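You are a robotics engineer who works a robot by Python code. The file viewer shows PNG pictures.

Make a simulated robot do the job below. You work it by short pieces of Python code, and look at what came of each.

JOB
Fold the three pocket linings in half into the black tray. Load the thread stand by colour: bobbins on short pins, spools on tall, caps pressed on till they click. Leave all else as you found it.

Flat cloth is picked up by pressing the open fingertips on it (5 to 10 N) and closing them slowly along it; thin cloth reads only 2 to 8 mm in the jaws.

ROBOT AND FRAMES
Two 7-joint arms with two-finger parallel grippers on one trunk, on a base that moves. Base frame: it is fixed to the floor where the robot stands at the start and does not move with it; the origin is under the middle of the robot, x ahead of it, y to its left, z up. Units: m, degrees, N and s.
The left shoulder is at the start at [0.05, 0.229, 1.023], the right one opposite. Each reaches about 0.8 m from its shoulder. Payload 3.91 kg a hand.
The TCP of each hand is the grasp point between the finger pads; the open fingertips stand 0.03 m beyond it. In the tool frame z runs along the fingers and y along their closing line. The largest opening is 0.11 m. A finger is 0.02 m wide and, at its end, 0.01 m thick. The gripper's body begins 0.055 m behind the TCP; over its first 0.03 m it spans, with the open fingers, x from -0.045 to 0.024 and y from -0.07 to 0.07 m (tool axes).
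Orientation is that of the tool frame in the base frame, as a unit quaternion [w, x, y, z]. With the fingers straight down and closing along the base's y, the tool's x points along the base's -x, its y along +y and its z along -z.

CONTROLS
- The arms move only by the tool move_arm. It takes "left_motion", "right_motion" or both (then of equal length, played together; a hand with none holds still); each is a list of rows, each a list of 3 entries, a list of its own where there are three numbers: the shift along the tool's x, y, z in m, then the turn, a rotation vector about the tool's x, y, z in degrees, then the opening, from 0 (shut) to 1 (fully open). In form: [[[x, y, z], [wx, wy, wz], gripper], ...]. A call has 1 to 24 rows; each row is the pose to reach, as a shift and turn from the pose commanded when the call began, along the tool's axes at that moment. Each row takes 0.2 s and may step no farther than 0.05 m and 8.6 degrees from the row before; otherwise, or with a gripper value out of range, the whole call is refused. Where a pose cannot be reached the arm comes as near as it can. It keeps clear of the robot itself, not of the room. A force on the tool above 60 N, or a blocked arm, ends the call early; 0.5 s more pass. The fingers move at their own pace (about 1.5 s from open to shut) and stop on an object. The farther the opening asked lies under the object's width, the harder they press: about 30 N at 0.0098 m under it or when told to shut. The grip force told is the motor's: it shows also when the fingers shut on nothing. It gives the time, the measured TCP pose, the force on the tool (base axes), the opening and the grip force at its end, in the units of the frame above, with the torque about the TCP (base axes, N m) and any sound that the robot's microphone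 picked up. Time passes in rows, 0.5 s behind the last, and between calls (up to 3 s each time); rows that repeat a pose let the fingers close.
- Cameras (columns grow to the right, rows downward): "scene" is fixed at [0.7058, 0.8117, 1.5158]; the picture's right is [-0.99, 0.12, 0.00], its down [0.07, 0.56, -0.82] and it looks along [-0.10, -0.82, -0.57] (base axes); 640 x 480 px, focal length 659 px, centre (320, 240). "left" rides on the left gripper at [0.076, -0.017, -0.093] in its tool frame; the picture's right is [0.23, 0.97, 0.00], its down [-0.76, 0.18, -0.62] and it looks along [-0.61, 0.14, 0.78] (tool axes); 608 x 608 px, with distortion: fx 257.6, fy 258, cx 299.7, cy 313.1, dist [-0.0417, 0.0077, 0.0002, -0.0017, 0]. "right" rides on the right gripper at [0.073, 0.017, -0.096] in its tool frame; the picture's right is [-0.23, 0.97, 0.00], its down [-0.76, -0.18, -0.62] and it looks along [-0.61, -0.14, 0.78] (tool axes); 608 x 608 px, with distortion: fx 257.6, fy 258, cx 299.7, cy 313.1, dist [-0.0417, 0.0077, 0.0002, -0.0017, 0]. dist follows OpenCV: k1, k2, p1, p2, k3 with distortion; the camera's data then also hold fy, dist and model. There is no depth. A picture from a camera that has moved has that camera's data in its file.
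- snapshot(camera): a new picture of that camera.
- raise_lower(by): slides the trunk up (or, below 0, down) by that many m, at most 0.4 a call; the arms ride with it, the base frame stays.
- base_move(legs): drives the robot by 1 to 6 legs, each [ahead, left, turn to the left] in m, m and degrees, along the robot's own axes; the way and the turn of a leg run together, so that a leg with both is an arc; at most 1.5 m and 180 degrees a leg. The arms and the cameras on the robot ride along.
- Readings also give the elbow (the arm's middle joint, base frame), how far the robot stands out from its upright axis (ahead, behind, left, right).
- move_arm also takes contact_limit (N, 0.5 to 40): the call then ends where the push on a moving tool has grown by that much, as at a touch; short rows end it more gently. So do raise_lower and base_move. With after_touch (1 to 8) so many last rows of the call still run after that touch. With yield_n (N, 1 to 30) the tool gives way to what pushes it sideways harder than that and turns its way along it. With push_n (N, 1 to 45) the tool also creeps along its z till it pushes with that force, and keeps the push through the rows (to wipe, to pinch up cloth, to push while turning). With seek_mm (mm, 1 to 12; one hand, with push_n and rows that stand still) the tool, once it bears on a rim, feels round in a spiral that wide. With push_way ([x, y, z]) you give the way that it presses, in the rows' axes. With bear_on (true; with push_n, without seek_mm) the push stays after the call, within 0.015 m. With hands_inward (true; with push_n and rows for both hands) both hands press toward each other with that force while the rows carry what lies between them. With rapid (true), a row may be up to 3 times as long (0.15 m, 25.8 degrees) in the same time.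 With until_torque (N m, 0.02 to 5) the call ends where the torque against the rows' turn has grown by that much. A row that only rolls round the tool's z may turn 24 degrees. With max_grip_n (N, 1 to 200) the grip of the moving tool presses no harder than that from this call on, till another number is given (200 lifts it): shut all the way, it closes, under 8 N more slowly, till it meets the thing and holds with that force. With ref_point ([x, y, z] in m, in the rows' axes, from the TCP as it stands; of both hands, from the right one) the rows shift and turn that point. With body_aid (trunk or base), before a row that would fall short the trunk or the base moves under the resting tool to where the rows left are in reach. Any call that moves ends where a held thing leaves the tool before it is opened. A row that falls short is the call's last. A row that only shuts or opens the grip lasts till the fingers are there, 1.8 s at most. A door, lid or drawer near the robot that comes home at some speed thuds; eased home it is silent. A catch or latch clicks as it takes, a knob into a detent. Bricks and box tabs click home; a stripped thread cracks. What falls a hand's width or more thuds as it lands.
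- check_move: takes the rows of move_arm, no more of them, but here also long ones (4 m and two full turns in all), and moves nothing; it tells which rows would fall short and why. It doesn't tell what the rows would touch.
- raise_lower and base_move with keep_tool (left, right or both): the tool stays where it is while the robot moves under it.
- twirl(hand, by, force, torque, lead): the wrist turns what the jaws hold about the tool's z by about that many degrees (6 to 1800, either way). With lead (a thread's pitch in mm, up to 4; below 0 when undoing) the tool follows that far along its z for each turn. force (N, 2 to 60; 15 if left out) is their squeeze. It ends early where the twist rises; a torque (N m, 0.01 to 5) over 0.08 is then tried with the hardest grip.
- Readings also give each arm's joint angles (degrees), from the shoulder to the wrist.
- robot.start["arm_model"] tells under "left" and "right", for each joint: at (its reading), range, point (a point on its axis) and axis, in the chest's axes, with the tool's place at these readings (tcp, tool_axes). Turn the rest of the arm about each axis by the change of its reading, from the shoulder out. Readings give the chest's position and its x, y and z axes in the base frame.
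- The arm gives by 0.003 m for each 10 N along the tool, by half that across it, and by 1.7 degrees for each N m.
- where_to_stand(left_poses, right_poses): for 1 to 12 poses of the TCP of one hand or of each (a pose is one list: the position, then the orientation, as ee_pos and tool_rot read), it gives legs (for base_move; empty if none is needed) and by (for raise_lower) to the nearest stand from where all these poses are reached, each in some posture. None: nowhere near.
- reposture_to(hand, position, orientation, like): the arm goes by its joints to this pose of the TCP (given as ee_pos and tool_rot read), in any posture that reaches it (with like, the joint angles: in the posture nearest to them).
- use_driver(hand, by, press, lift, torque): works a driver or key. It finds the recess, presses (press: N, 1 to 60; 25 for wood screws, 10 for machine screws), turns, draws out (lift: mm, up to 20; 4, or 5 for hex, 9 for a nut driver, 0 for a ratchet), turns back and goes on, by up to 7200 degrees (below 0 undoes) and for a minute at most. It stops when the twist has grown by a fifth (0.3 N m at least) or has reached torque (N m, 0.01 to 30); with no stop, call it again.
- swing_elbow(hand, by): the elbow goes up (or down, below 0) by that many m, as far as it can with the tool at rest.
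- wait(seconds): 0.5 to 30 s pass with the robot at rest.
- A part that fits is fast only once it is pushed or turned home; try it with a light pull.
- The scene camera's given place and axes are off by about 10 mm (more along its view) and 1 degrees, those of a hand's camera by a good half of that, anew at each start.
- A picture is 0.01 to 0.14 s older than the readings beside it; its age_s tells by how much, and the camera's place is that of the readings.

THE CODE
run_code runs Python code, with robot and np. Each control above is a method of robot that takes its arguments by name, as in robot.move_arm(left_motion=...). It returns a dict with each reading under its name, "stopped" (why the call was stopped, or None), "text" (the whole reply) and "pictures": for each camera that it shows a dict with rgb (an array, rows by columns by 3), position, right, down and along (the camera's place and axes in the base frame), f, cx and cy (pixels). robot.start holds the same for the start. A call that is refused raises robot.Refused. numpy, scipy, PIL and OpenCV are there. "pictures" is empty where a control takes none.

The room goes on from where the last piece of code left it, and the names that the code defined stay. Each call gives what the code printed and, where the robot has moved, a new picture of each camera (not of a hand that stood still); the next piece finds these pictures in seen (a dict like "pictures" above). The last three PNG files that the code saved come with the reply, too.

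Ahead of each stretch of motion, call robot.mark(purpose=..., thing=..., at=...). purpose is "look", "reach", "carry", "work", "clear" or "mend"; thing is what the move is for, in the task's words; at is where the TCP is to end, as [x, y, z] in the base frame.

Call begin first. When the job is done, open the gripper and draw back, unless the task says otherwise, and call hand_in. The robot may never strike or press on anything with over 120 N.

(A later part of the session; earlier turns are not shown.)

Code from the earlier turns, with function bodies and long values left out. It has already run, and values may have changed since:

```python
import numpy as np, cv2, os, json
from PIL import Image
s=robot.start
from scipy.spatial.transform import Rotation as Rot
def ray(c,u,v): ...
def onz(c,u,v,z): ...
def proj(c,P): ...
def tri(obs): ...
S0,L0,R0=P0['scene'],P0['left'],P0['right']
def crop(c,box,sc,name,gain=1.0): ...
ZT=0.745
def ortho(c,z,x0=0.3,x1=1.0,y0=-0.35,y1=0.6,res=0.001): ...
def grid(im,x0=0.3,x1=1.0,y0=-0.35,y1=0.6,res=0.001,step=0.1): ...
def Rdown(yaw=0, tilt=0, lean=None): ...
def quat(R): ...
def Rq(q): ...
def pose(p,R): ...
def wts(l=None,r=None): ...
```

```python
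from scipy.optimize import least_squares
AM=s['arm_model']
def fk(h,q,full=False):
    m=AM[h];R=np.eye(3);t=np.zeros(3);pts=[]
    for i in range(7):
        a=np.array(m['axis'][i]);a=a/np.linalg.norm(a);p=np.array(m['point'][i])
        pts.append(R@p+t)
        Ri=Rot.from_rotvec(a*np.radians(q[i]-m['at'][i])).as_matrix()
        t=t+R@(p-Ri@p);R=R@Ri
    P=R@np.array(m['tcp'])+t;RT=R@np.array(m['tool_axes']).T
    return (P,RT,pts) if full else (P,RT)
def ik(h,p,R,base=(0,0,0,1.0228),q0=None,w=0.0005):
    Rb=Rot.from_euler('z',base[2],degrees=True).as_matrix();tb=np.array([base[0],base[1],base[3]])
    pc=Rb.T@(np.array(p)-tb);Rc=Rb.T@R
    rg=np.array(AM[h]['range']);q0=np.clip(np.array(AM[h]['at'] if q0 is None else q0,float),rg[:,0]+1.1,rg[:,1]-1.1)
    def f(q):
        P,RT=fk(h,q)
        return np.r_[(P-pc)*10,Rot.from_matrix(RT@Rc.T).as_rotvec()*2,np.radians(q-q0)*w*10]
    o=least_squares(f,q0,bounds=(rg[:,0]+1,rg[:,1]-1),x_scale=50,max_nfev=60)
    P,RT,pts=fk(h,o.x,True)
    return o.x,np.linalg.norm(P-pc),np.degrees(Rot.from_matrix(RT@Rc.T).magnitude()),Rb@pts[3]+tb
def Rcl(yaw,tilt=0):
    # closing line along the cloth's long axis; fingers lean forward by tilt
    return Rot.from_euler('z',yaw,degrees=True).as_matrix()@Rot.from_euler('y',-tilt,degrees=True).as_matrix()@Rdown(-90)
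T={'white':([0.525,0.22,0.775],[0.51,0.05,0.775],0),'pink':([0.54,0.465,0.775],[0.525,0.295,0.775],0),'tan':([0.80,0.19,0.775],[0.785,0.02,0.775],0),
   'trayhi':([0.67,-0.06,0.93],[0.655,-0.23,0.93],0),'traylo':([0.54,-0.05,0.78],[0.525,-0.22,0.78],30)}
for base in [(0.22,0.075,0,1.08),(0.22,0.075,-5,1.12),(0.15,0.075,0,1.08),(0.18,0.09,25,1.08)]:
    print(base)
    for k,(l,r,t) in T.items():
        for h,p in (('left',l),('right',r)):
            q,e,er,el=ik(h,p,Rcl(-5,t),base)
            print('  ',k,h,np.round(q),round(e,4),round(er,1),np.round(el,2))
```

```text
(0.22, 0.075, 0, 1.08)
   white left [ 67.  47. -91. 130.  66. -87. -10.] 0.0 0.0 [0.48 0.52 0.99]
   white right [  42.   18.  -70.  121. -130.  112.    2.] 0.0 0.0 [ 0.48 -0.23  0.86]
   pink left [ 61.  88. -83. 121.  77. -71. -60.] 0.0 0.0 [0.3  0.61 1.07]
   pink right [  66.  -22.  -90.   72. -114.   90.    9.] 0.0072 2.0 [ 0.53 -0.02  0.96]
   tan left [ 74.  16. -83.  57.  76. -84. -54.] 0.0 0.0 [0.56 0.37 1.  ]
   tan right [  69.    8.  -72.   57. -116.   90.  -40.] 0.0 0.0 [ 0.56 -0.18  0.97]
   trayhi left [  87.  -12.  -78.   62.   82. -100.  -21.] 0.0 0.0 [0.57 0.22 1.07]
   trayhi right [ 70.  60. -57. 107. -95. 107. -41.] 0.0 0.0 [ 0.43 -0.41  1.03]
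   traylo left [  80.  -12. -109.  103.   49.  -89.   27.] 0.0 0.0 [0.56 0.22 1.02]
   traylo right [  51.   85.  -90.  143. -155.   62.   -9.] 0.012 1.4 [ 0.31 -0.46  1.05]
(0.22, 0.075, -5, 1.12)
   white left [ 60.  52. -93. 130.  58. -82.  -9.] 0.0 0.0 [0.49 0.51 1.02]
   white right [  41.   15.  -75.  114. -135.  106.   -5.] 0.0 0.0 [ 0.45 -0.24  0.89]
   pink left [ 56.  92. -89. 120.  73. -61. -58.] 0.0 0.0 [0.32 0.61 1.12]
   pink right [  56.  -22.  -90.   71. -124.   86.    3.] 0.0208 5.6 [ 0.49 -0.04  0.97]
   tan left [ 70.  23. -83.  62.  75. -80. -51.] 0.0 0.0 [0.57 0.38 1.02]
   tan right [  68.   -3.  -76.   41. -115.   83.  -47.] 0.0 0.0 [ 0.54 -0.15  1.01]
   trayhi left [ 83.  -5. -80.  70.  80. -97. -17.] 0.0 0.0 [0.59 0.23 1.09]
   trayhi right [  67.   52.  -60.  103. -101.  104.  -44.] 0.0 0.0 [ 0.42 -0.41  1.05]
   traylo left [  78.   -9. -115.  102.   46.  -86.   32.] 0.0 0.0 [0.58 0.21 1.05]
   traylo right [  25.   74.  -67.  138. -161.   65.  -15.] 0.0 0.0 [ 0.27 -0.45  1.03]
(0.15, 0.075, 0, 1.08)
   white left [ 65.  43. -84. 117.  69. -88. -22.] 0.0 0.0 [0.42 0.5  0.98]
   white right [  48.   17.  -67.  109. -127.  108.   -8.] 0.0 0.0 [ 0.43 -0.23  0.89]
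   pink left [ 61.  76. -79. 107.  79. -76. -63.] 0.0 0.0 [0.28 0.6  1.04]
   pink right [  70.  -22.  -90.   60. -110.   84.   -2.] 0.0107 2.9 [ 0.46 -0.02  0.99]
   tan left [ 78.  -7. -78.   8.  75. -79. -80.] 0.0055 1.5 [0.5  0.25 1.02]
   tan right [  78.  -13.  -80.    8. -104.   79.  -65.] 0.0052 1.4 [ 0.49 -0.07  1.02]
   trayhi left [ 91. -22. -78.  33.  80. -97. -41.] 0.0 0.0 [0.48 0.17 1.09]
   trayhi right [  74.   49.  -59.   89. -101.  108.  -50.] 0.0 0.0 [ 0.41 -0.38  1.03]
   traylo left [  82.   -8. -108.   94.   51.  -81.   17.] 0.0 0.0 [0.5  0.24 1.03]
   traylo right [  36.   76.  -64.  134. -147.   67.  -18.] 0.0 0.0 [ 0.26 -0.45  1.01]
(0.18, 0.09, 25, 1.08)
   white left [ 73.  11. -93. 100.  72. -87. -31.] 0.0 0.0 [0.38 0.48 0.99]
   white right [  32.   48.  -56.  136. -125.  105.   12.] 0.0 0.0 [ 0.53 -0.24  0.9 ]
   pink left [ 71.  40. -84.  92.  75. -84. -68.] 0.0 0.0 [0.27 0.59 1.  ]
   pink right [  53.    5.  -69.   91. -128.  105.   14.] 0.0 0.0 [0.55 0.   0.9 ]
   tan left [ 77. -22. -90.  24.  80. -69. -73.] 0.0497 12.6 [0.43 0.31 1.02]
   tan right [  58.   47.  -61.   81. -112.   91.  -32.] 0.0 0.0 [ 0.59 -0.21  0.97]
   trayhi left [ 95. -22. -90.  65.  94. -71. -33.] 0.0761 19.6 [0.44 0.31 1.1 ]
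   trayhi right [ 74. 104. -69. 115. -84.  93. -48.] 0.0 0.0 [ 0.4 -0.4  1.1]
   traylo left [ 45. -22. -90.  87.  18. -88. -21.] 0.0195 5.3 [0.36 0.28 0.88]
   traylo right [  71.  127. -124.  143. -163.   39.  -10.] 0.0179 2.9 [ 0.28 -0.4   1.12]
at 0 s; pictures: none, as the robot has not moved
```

```python
from scipy.spatial.transform import Slerp
ST=dict(s); LOG=[]
def upd(o,show=True):
    for k,v in o.items():
        if k not in('pictures','text'): ST[k]=v
    ST['text']=o['text']
    if show: brief(o)
    return o
def brief(o):
    t='t=%s stop=%s'%(o.get('t'),o.get('stopped'))
    for h in('left','right'):
        if h+'_ee_pos' in o:
            t+='\n %s p=%s F=%s w=%.4f g=%.1f q=%s'%(h[0],np.array(o[h+'_ee_pos']),np.array(o[h+'_wrist_force']),o[h+'_width'],o[h+'_grasp_force'],np.round(o[h+'_joint angles']).astype(int))
    known=('t:','left_','right_','trunk travel','robot x','stands out','chest ')
    extra=[l for l in o['text'].split('\n') if not l.startswith(known)]
    print(t,'\n base',o.get('robot x, y, heading'),o.get('chest position'),extra)
def cur(h): return np.array(ST[h+'_ee_pos'],float),Rq(ST[h+'_tool_rot'])
def snap(cam,tag=None):
    o=robot.snapshot(camera=cam); c=o['pictures'][cam]
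    if cam!='scene':
        p,R=cur(cam); c['tcp']=p; c['R']=R; c['hand']=cam; c['width']=ST[cam+'_width']
    c['base']=ST['robot x, y, heading']
    if tag: PIC[tag]=c
    return c
PIC={}
for k,c in (('left',L0),('right',R0)):
    c['tcp']=np.array(s[k+'_ee_pos']);c['R']=Rq(s[k+'_tool_rot']);c['hand']=k;c['width']=0.11
PIC['L0']=L0;PIC['R0']=R0;PIC['S0']=S0
robot.mark(purpose='reach',thing='pocket linings',at=[0.40,0.10,1.04])
o=upd(robot.raise_lower(by=0.10))
print(o['text'])
c=snap('left','L1');c2=snap('right','R1');snap('scene','S1')
crop(c,(300,0,608,400),3,'a.png',1.5)
```

```text
t=1.8 stop=None
 l p=[0.402  0.1031 1.0389] F=[ 0.   0.1 -0.2] w=0.1100 g=0.1 q=[  83   29  -62  109   92 -115   78]
 r p=[ 0.353  -0.2166  1.0301] F=[0.1 0.  0. ] w=0.1100 g=0.1 q=[  77   53  -55  125  -82  115 -109] 
 base [0.0003, 0.0029, -0.1] [0.0, -0.0002, 1.1243] []
t: 1.8
left_ee_pos: [0.402, 0.1031, 1.0389]
left_tool_rot: [0.0, 0.003, 1.0, -0.003]
left_wrist_force: [0.0, 0.1, -0.2]
left_moment: [-0.01, -0.01, 0.0]
left_width: 0.11
left_grasp_force: 0.1
left_joint angles: [82.8, 29.2, -61.5, 108.8, 92.1, -115.3, 78.2]
left_elbow: [0.328, 0.365, 1.099]
right_ee_pos: [0.353, -0.2166, 1.0301]
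right_tool_rot: [-0.003, -0.004, 1.0, -0.002]
right_wrist_force: [0.1, 0.0, 0.0]
right_moment: [0.0, 0.02, -0.01]
right_width: 0.11
right_grasp_force: 0.1
right_joint angles: [77.1, 52.7, -54.6, 124.7, -81.6, 115.3, -109.0]
right_elbow: [0.2479, -0.4658, 1.091]
trunk travel left (down, up): [-0.343, 0.16]
robot x, y, heading: [0.0003, 0.0029, -0.1]
stands out: [0.45, 0.3, 0.44, 0.54]
chest position: [0.0, -0.0002, 1.1243]
chest axes: [[1.0, 0.0, -0.0002], [0.0, 1.0, 0.0], [0.0002, 0.0, 1.0]]
at 2 s; pictures: scene, right, left, a.png
```

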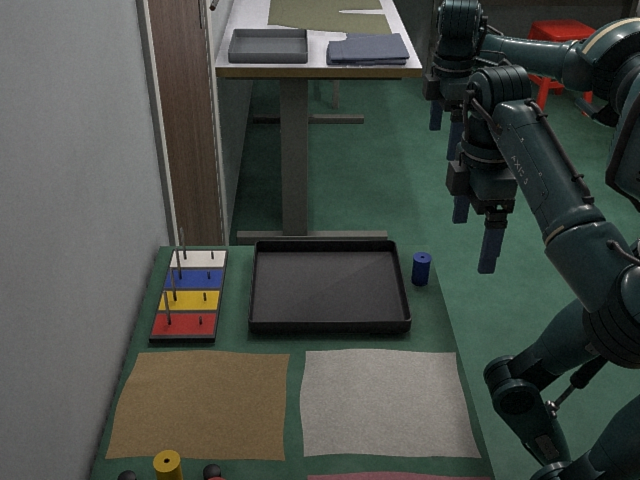

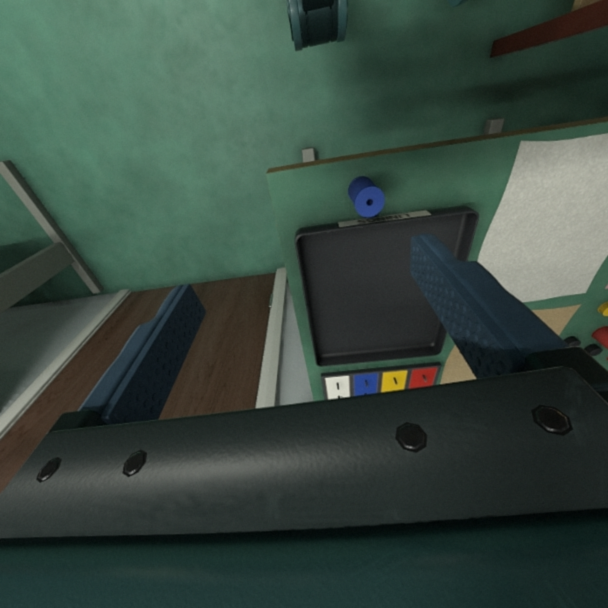

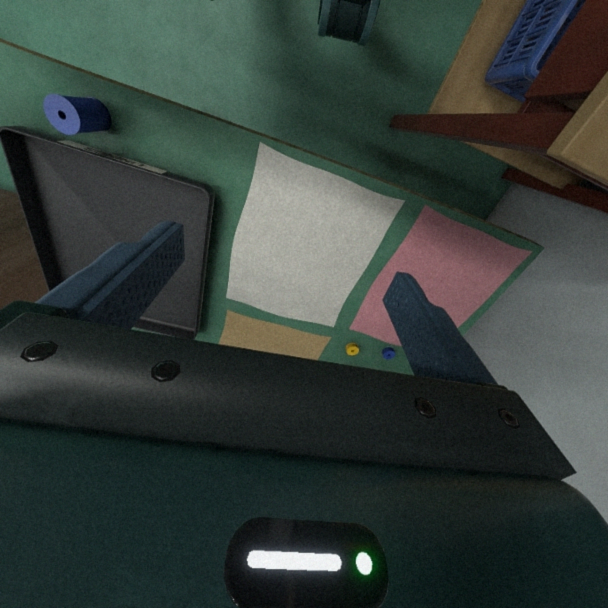

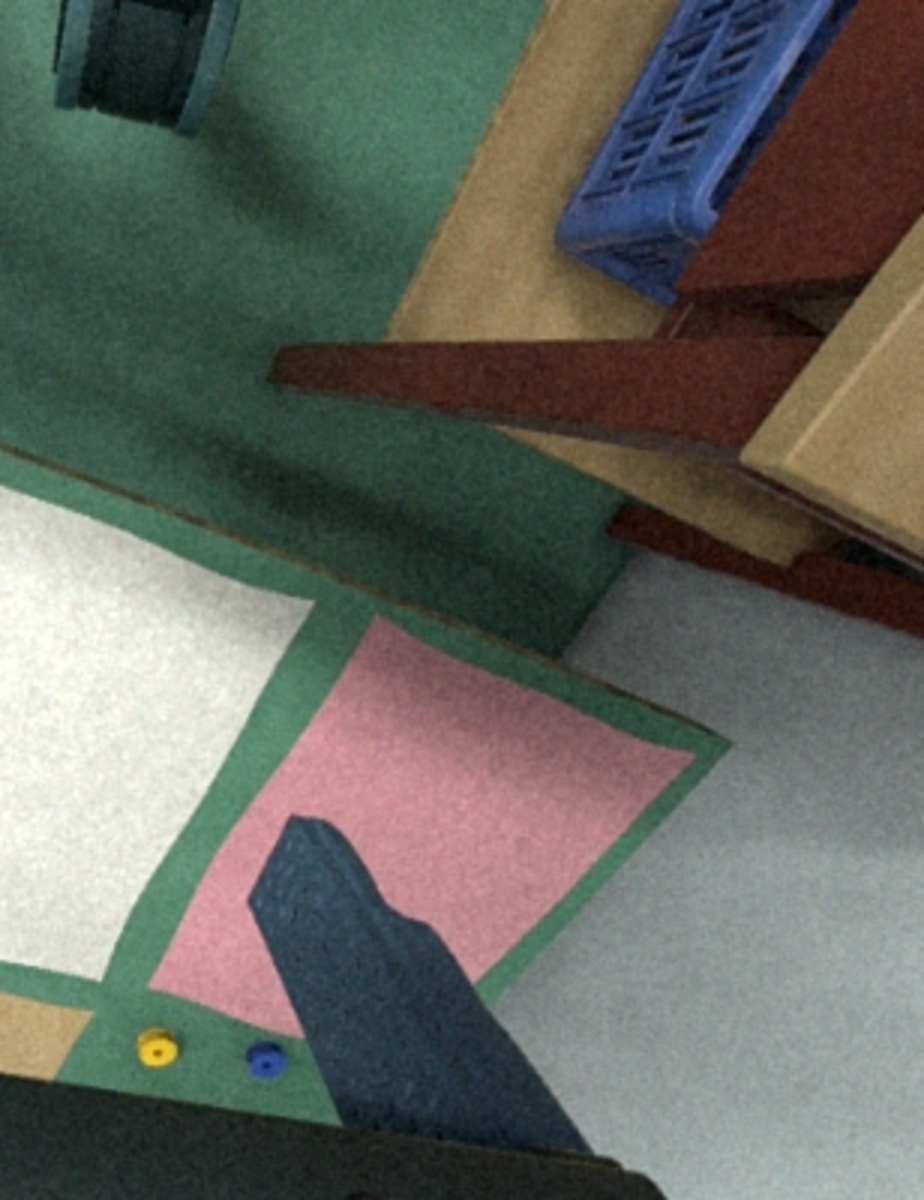

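```python
S1,L1,R1=PIC['S1'],PIC['L1'],PIC['R1']
def ony(c,u,v,y):
    o,d=ray(c,u,v); return o+d*(y-o[1])/d[1]
for uv in [(486,372),(510,355),(545,338),(565,310),(612,180),(608,200)]:
    print(uv,ony(S1,*uv,-0.15),ony(S1,*uv,0.0))
print('side top',tri([(L1,547,153),(L1,547,153)]) if 0 else onz(L1,560,157,0.76))
print('tan',wts([pose([0.80,0.19,0.775],Rcl(-5))],[pose([0.785,0.02,0.775],Rcl(-5))]))
print('tan+pink',wts([pose([0.80,0.19,0.775],Rcl(-5)),pose([0.54,0.465,0.775],Rcl(-5))],[pose([0.785,0.02,0.775],Rcl(-5)),pose([0.525,0.295,0.775],Rcl(-5))]))
print('far',wts([pose([0.88,0.3,0.775],Rcl(-5))],[pose([0.87,-0.1,0.775],Rcl(-5))]))
Image.fromarray(grid(ortho(L1,ZT))).save('a.png');Image.fromarray(grid(ortho(R1,ZT))).save('b.png')
crop(S1,(440,150,640,480),3,'c.png',1.6)
print(tri([(L0,246.5,151),(L1,260.5,142)]),tri([(L0,600,279),(L1,544,247)]),tri([(R0,256,193),(R1,266.5,174)]))
```

```text
(486, 372) [ 0.2265 -0.15    0.4767] [0.3013 0.     0.6388]
(510, 355) [ 0.1804 -0.15    0.5217] [0.2623 0.     0.6768]
(545, 338) [ 0.1109 -0.15    0.5626] [ 0.2037 -0.      0.7113]
(565, 310) [ 0.0832 -0.15    0.6367] [0.1803 0.     0.7738]
(612, 180) [ 0.0615 -0.15    0.9382] [0.162  0.     1.0283]
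(608, 200) [ 0.0582 -0.15    0.8963] [0.1592 0.     0.9929]
side top [0.2888 0.4191 0.76  ]
tan legs: [[0.225, 0.075, 0.0]]
by: -0.1
tan+pink legs: None
by: None
far legs: None
by: None
(array([0.3643, 0.0428, 0.7529]), [0.00045462971250263855, 0.00045462971250256006]) (array([0.3982, 0.5042, 0.7519]), [0.00037679311273835597, 0.0003767931127383346]) (array([ 0.3331, -0.2599,  0.7505]), [0.00032872452602409886, 0.0003287245260241609])
at 2 s; pictures: scene, a.png, b.png, c.png
```

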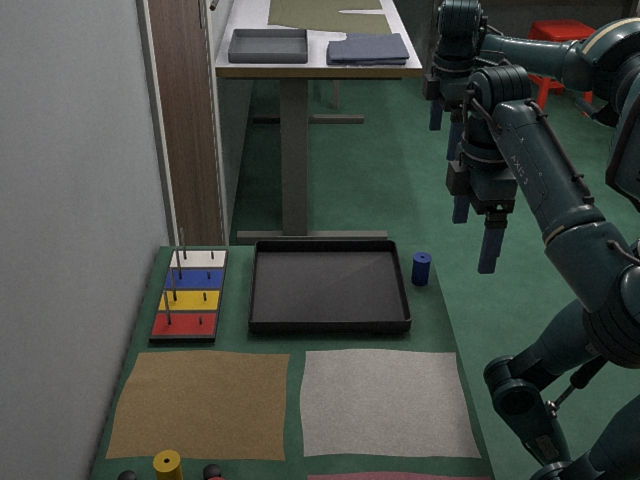

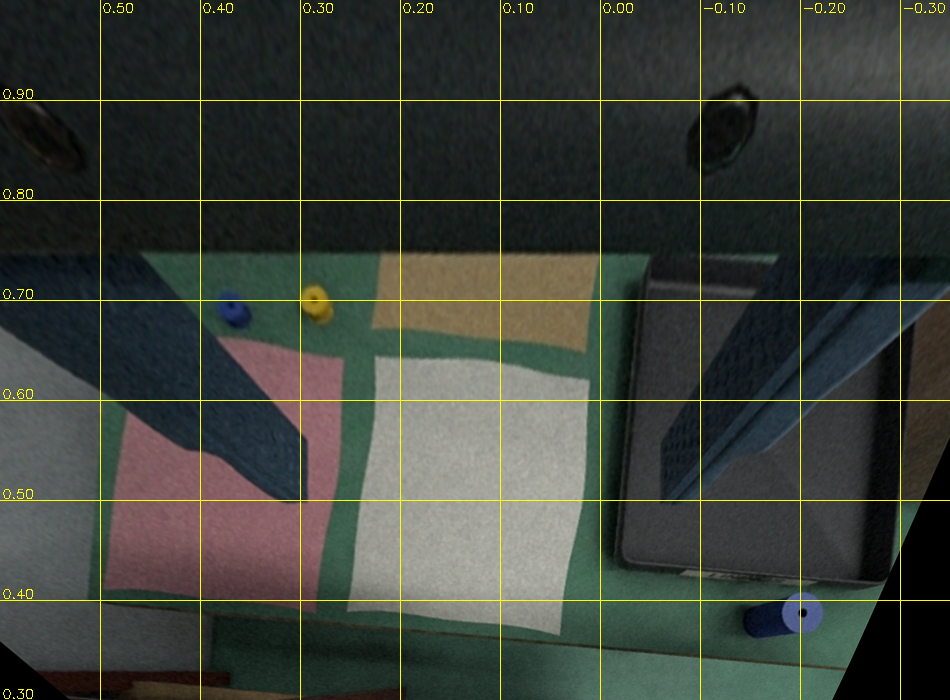

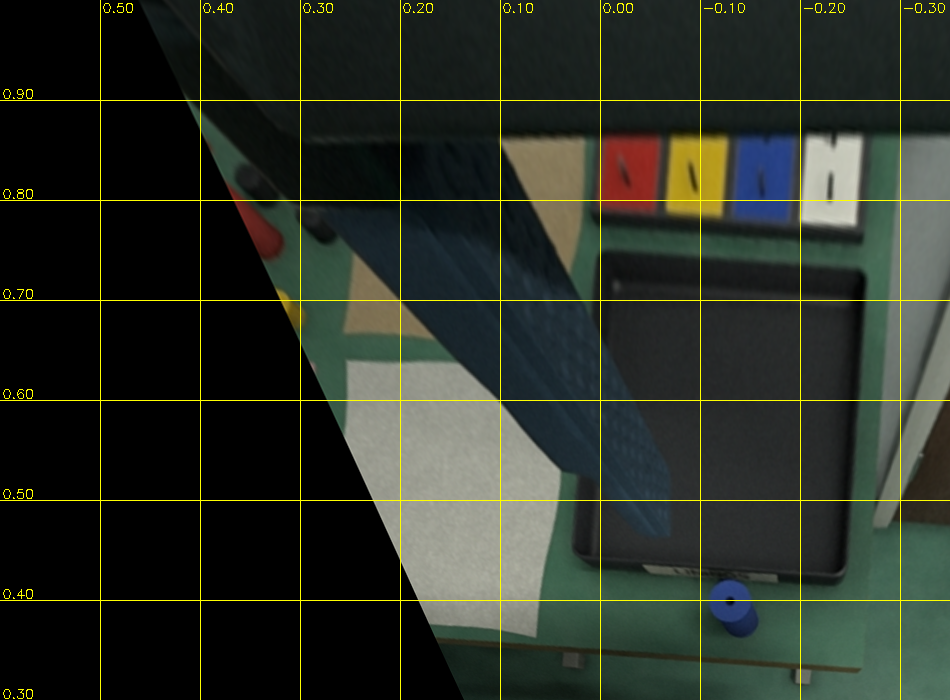

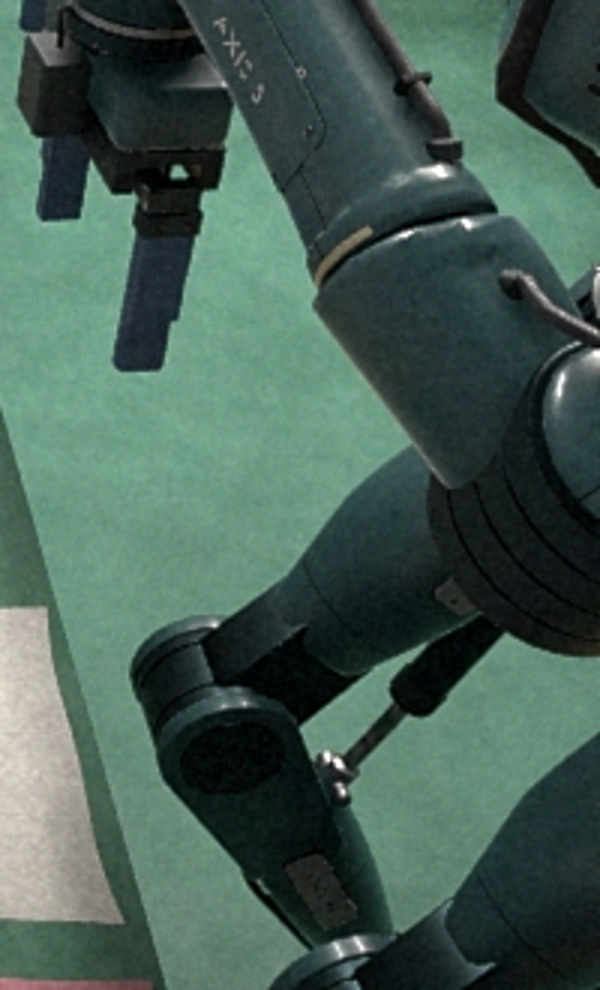

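```python
T={'pink':([0.54,0.462,0.78],[0.525,0.297,0.78],0),'tan':([0.80,0.19,0.78],[0.785,0.025,0.78],0),
   'trayhi':([0.665,-0.055,0.93],[0.65,-0.22,0.93],0),'traylo':([0.56,-0.048,0.785],[0.545,-0.213,0.785],30)}
for base in [(0.215,0.09,0,1.124),(0.215,0.09,4,1.124),(0.215,0.09,8,1.124),(0.215,0.11,2,1.124),(0.215,0.075,6,1.124)]:
    print(base)
    for k,(l,r,t) in T.items():
        out=[]
        for h,p in (('left',l),('right',r)):
            q,e,er,el=ik(h,p,Rcl(-5,t),base,w=0.003)
            out.append('%s %s %.4f'%(h[0],np.round(q).astype(int),e))
        print('  ',k,*out)
```

```text
(0.215, 0.09, 0, 1.124)
   pink l [ 57  82 -86 119  71 -67 -55] 0.0001 r [  58  -22  -88   68 -123   91    4] 0.0008
   tan l [ 72  11 -84  49  75 -80 -56] 0.0002 r [  66    7  -73   52 -117   85  -43] 0.0001
   trayhi l [ 84 -14 -81  60  79 -96 -22] 0.0001 r [ 65  61 -59 107 -99 102 -43] 0.0000
   traylo l [  78  -14 -114   94   47  -81   24] 0.0001 r [  31   80  -74  137 -160   61   -9] 0.0001
(0.215, 0.09, 4, 1.124)
   pink l [ 59  76 -86 116  71 -70 -56] 0.0001 r [  51  -19  -80   71 -133   97    2] 0.0001
   tan l [ 72   3 -85  40  75 -79 -61] 0.0003 r [  64   14  -71   59 -118   87  -40] 0.0001
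   trayhi l [ 84 -20 -82  54  79 -95 -26] 0.0002 r [ 64  69 -59 111 -97  99 -42] 0.0000
   traylo l [  78  -17 -114   91   48  -80   22] 0.0001 r [  32   86  -78  139 -163   59   -3] 0.0006
(0.215, 0.09, 8, 1.124)
   pink l [ 61  70 -85 113  71 -73 -57] 0.0001 r [  50  -15  -77   75 -134   99    5] 0.0001
   tan l [ 73  -7 -84  27  75 -78 -68] 0.0005 r [  62   21  -68   65 -118   88  -37] 0.0001
   trayhi l [ 89 -22 -90  54  89 -88 -27] 0.0077 r [ 63  77 -61 114 -94  95 -41] 0.0000
   traylo l [  78  -21 -114   88   48  -78   19] 0.0001 r [  58   91 -107  140 -163   56    0] 0.0033
(0.215, 0.11, 2, 1.124)
   pink l [ 59  77 -86 119  70 -70 -52] 0.0001 r [  50  -17  -79   75 -134   99    2] 0.0001
   tan l [ 72   4 -85  42  75 -79 -58] 0.0003 r [  64   14  -71   58 -117   87  -42] 0.0001
   trayhi l [ 84 -21 -82  51  79 -95 -25] 0.0002 r [ 64  67 -59 108 -97  99 -46] 0.0000
   traylo l [  77  -19 -114   88   49  -80   22] 0.0001 r [  39   87  -84  136 -161   55   -6] 0.0001
(0.215, 0.075, 6, 1.124)
   pink l [ 59  74 -85 113  72 -71 -60] 0.0001 r [  52  -20  -79   69 -132   96    3] 0.0001
   tan l [ 72   1 -84  37  75 -79 -64] 0.0003 r [  63   15  -70   60 -118   87  -38] 0.0001
   trayhi l [ 84 -20 -82  56  79 -95 -27] 0.0002 r [ 63  70 -59 113 -96  98 -39] 0.0000
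   traylo l [  78  -16 -114   93   47  -79   21] 0.0001 r [   9   85  -55  140 -163   62   -3] 0.0018
at 2 s; pictures: none, as the robot has not moved
```

```python
from scipy.interpolate import PchipInterpolator
def plan(L=None,R=None,step=0.04,astep=7.5,n=None,ease=True,start=None):
    """L,R: lists of (p,Rm,g) way points (same count). Returns kwargs of rows."""
    H={h:w for h,w in(('left',L),('right',R)) if w}
    m=len(next(iter(H.values())))
    K={}
    for h,w in H.items():
        p0,R0_=(start or {}).get(h) or cur(h); g0=min(1,ST[h+'_width']/0.11) if GC.get(h) is None else GC[h]
        ps=[p0];Rs=[R0_];gs=[g0]
        for p,Rm,g in w:
            ps.append(ps[-1] if p is None else np.array(p,float));Rs.append(Rs[-1] if Rm is None else Rm);gs.append(gs[-1] if g is None else g)
        K[h]=(np.array(ps),Rot.from_matrix(np.array(Rs)),np.array(gs))
    d=np.zeros(m)
    for h,(ps,Rs,gs) in K.items():
        d=np.maximum(d,np.linalg.norm(np.diff(ps,axis=0),axis=1)/step)
        d=np.maximum(d,np.degrees((Rs[:-1].inv()*Rs[1:]).magnitude())/astep)
    d=np.maximum(d,1e-3);T=np.r_[0,np.cumsum(d)]
    N=n or int(np.ceil(T[-1]+(1 if ease else 0)))
    while True:
        w=np.ones(N)
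        if ease and N>2: w[0]=0.55;w[-1]=0.45
        u=np.minimum(np.cumsum(w)/w.sum()*T[-1],T[-1])
        out={};ok=True
        for h,(ps,Rs,gs) in K.items():
            P=(PchipInterpolator(T,ps)(u) if m>1 else ps[0]+np.outer(u/T[-1],ps[1]-ps[0]));RR=Slerp(T,Rs)(u);G=np.interp(u,T,gs)
            R0_=Rs[0]
            sh=R0_.inv().apply(P-ps[0]);rv=np.degrees((R0_.inv()*RR).as_rotvec())
            if np.linalg.norm(np.diff(np.vstack([ps[0],P]),axis=0),axis=1).max()>0.0495: ok=False
            allR=Rot.concatenate([R0_,RR])
            if np.degrees((allR[:-1].inv()*allR[1:]).magnitude()).max()>8.5: ok=False
            out[h+'_motion']=[[[round(float(x),5) for x in a],[round(float(x),3) for x in b],round(float(np.clip(g,0,1)),4)] for a,b,g in zip(sh,rv,G)]
        if ok: return out
        N+=1
GC={'left':1.0,'right':1.0}
def run(rows,show=True,**kw):
    o=robot.move_arm(**rows,**kw)
    for h in('left','right'):
        if h+'_motion' in rows: GC[h]=rows[h+'_motion'][-1][2]
    return upd(o,show)
def mv(L=None,R=None,step=0.04,astep=7.5,n=None,ease=True,**kw):
    return run(plan(L,R,step,astep,n,ease),**kw)
def chk(L=None,R=None,**kw):
    rows=plan(L,R,**kw);N=len(next(iter(rows.values())))
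    try: print(N,'rows:',robot.check_move(**rows)['text'])
    except Exception as e: print(N,'refused',e)
robot.mark(purpose='reach',thing='pocket linings',at=[0.61,0.21,1.04])
o=upd(robot.base_move(legs=[[0.215,0.092,2.0]]))
for k in('left','right','scene'): snap(k,k[0].upper()+'2')
```

```text
t=3.8 stop=None
 l p=[0.6098 0.213  1.0393] F=[-0.1  0.  -0.1] w=0.1100 g=0.1 q=[  83   29  -62  109   92 -115   78]
 r p=[ 0.5724 -0.1078  1.0307] F=[ 0.1 -0.1 -0.1] w=0.1100 g=0.0 q=[  77   53  -54  125  -82  115 -109] 
 base [0.2178, 0.0949, 2.1] [0.2123, 0.0956, 1.1243] []
at 4 s; pictures: scene, right, left
```

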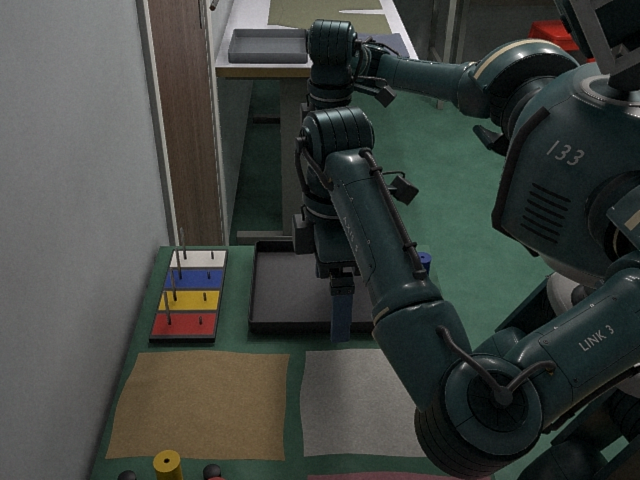

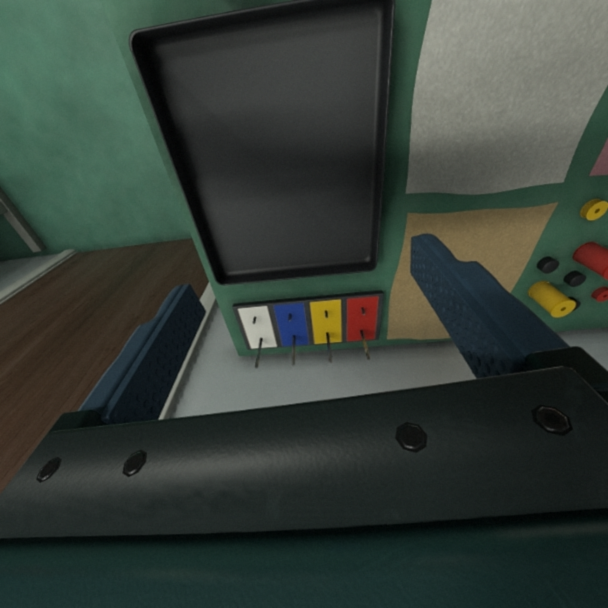

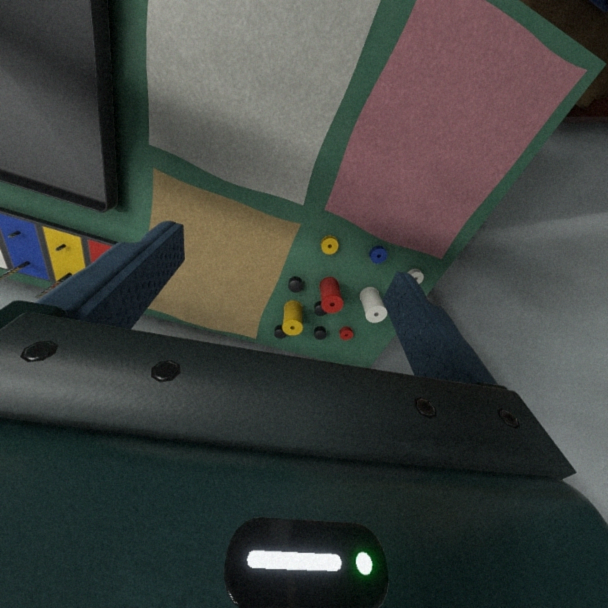

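```python
L2,R2,S2=PIC['L2'],PIC['R2'],PIC['S2']
def patches(items,name,r=12,sc=8,gain=1.3,cols=8):
    tiles=[]
    for lab,c,u,v in items:
        M=np.array([[1/sc,0,u-r],[0,1/sc,v-r]],float)
        t=cv2.warpAffine(np.ascontiguousarray(c['rgb']),M,(2*r*sc,2*r*sc),flags=cv2.INTER_CUBIC|cv2.WARP_INVERSE_MAP)
        t=np.clip(t.astype(float)*gain,0,255).astype(np.uint8)
        cv2.drawMarker(t,(r*sc,r*sc),(255,0,255),cv2.MARKER_CROSS,14,1);cv2.putText(t,lab,(2,12),0,0.42,(0,255,255),1)
        tiles.append(t)
    while len(tiles)%cols: tiles.append(np.zeros_like(tiles[0]))
    Image.fromarray(np.vstack([np.hstack(tiles[i:i+cols]) for i in range(0,len(tiles),cols)])).save(name)
def corner(c,u,v,r=11):
    """corner of a two-colour region: fit two edge lines"""
    im=cv2.GaussianBlur(c['rgb'].astype(np.float32),(0,0),0.8)
    gx=cv2.Sobel(im,cv2.CV_32F,1,0);gy=cv2.Sobel(im,cv2.CV_32F,0,1)
    p=np.array([u,v],float)
    for it in range(4):
        x0,y0=int(round(p[0])),int(round(p[1]))
        ys,xs=np.mgrid[max(0,y0-r):min(im.shape[0],y0+r+1),max(0,x0-r):min(im.shape[1],x0+r+1)]
        a=(gx[ys,xs]**2).sum(-1);b=(gx[ys,xs]*gy[ys,xs]).sum(-1);d=(gy[ys,xs]**2).sum(-1)
        mag=a+d;rr=np.hypot(xs-p[0],ys-p[1])
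        th=0.5*np.arctan2(2*b,a-d);dist=np.abs(np.cos(th)*(xs-p[0])+np.sin(th)*(ys-p[1]))
        w=(rr>2)*(rr<r)*(mag>0.08*mag.max())*(dist<3)
        A=np.array([[(w*a).sum(),(w*b).sum()],[(w*b).sum(),(w*d).sum()]]);B=np.array([(w*(a*xs+b*ys)).sum(),(w*(b*xs+d*ys)).sum()])
        p=np.linalg.solve(A+1e-6*np.eye(2),B)
    return p
G={'w_nr':{'S0':(455.5,352),'L0':(246.5,151),'R0':(594,153),'L1':(260.5,142),'R1':(521,141)},
 'w_nl':{'S0':(481,457.5),'L0':(434,225),'L1':(405,200)},
 'w_fr':{'S0':(305.5,351),'L0':(211,336),'L1':(226,298),'L2':(149,144),'R2':(406,194)},
 'w_fl':{'S0':(304,456),'L1':(334,327),'R1':(586,292),'L2':(304,205),'R2':(563,182)},
 't_nr':{'S0':(290,354),'L1':(227,310),'L2':(154,169),'R2':(407,213)},
 't_nl':{'S0':(285,460),'L1':(331,337),'R1':(580,305),'L2':(301,224),'R2':(558,202)},
 't_fl':{'S0':(105.5,458),'L2':(256,338)},
 't_fr':{'S0':(138.5,352.5),'R2':(388,339)},
 'p_nr':{'L0':(459,230),'L1':(425,205)},
 'p_nl':{'L0':(584,283),'L1':(532,251),'L2':(587,70)},
 'p_fr':{'L1':(349.5,329),'L2':(325,210),'R2':(589,175)},
 'p_fl':{'L2':(442,259)},
 'tab_nl':{'L0':(600,279),'L1':(544,247),'L2':(606,64)},
}
OBS={};items=[]
for n,d in G.items():
    for t,(u,v) in d.items():
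        if n=='tab_nl': continue
        p=corner(PIC[t],u,v,9);OBS.setdefault(n,{})[t]=p;items.append((n+' '+t,PIC[t],*p))
patches(items,'a.png')
crop(L2,(250,200,450,380),7,'b.png',1.4)
crop(R2,(215,270,405,380),8,'c.png',1.4)
```

```text
at 4 s; pictures: a.png, b.png, c.png
```

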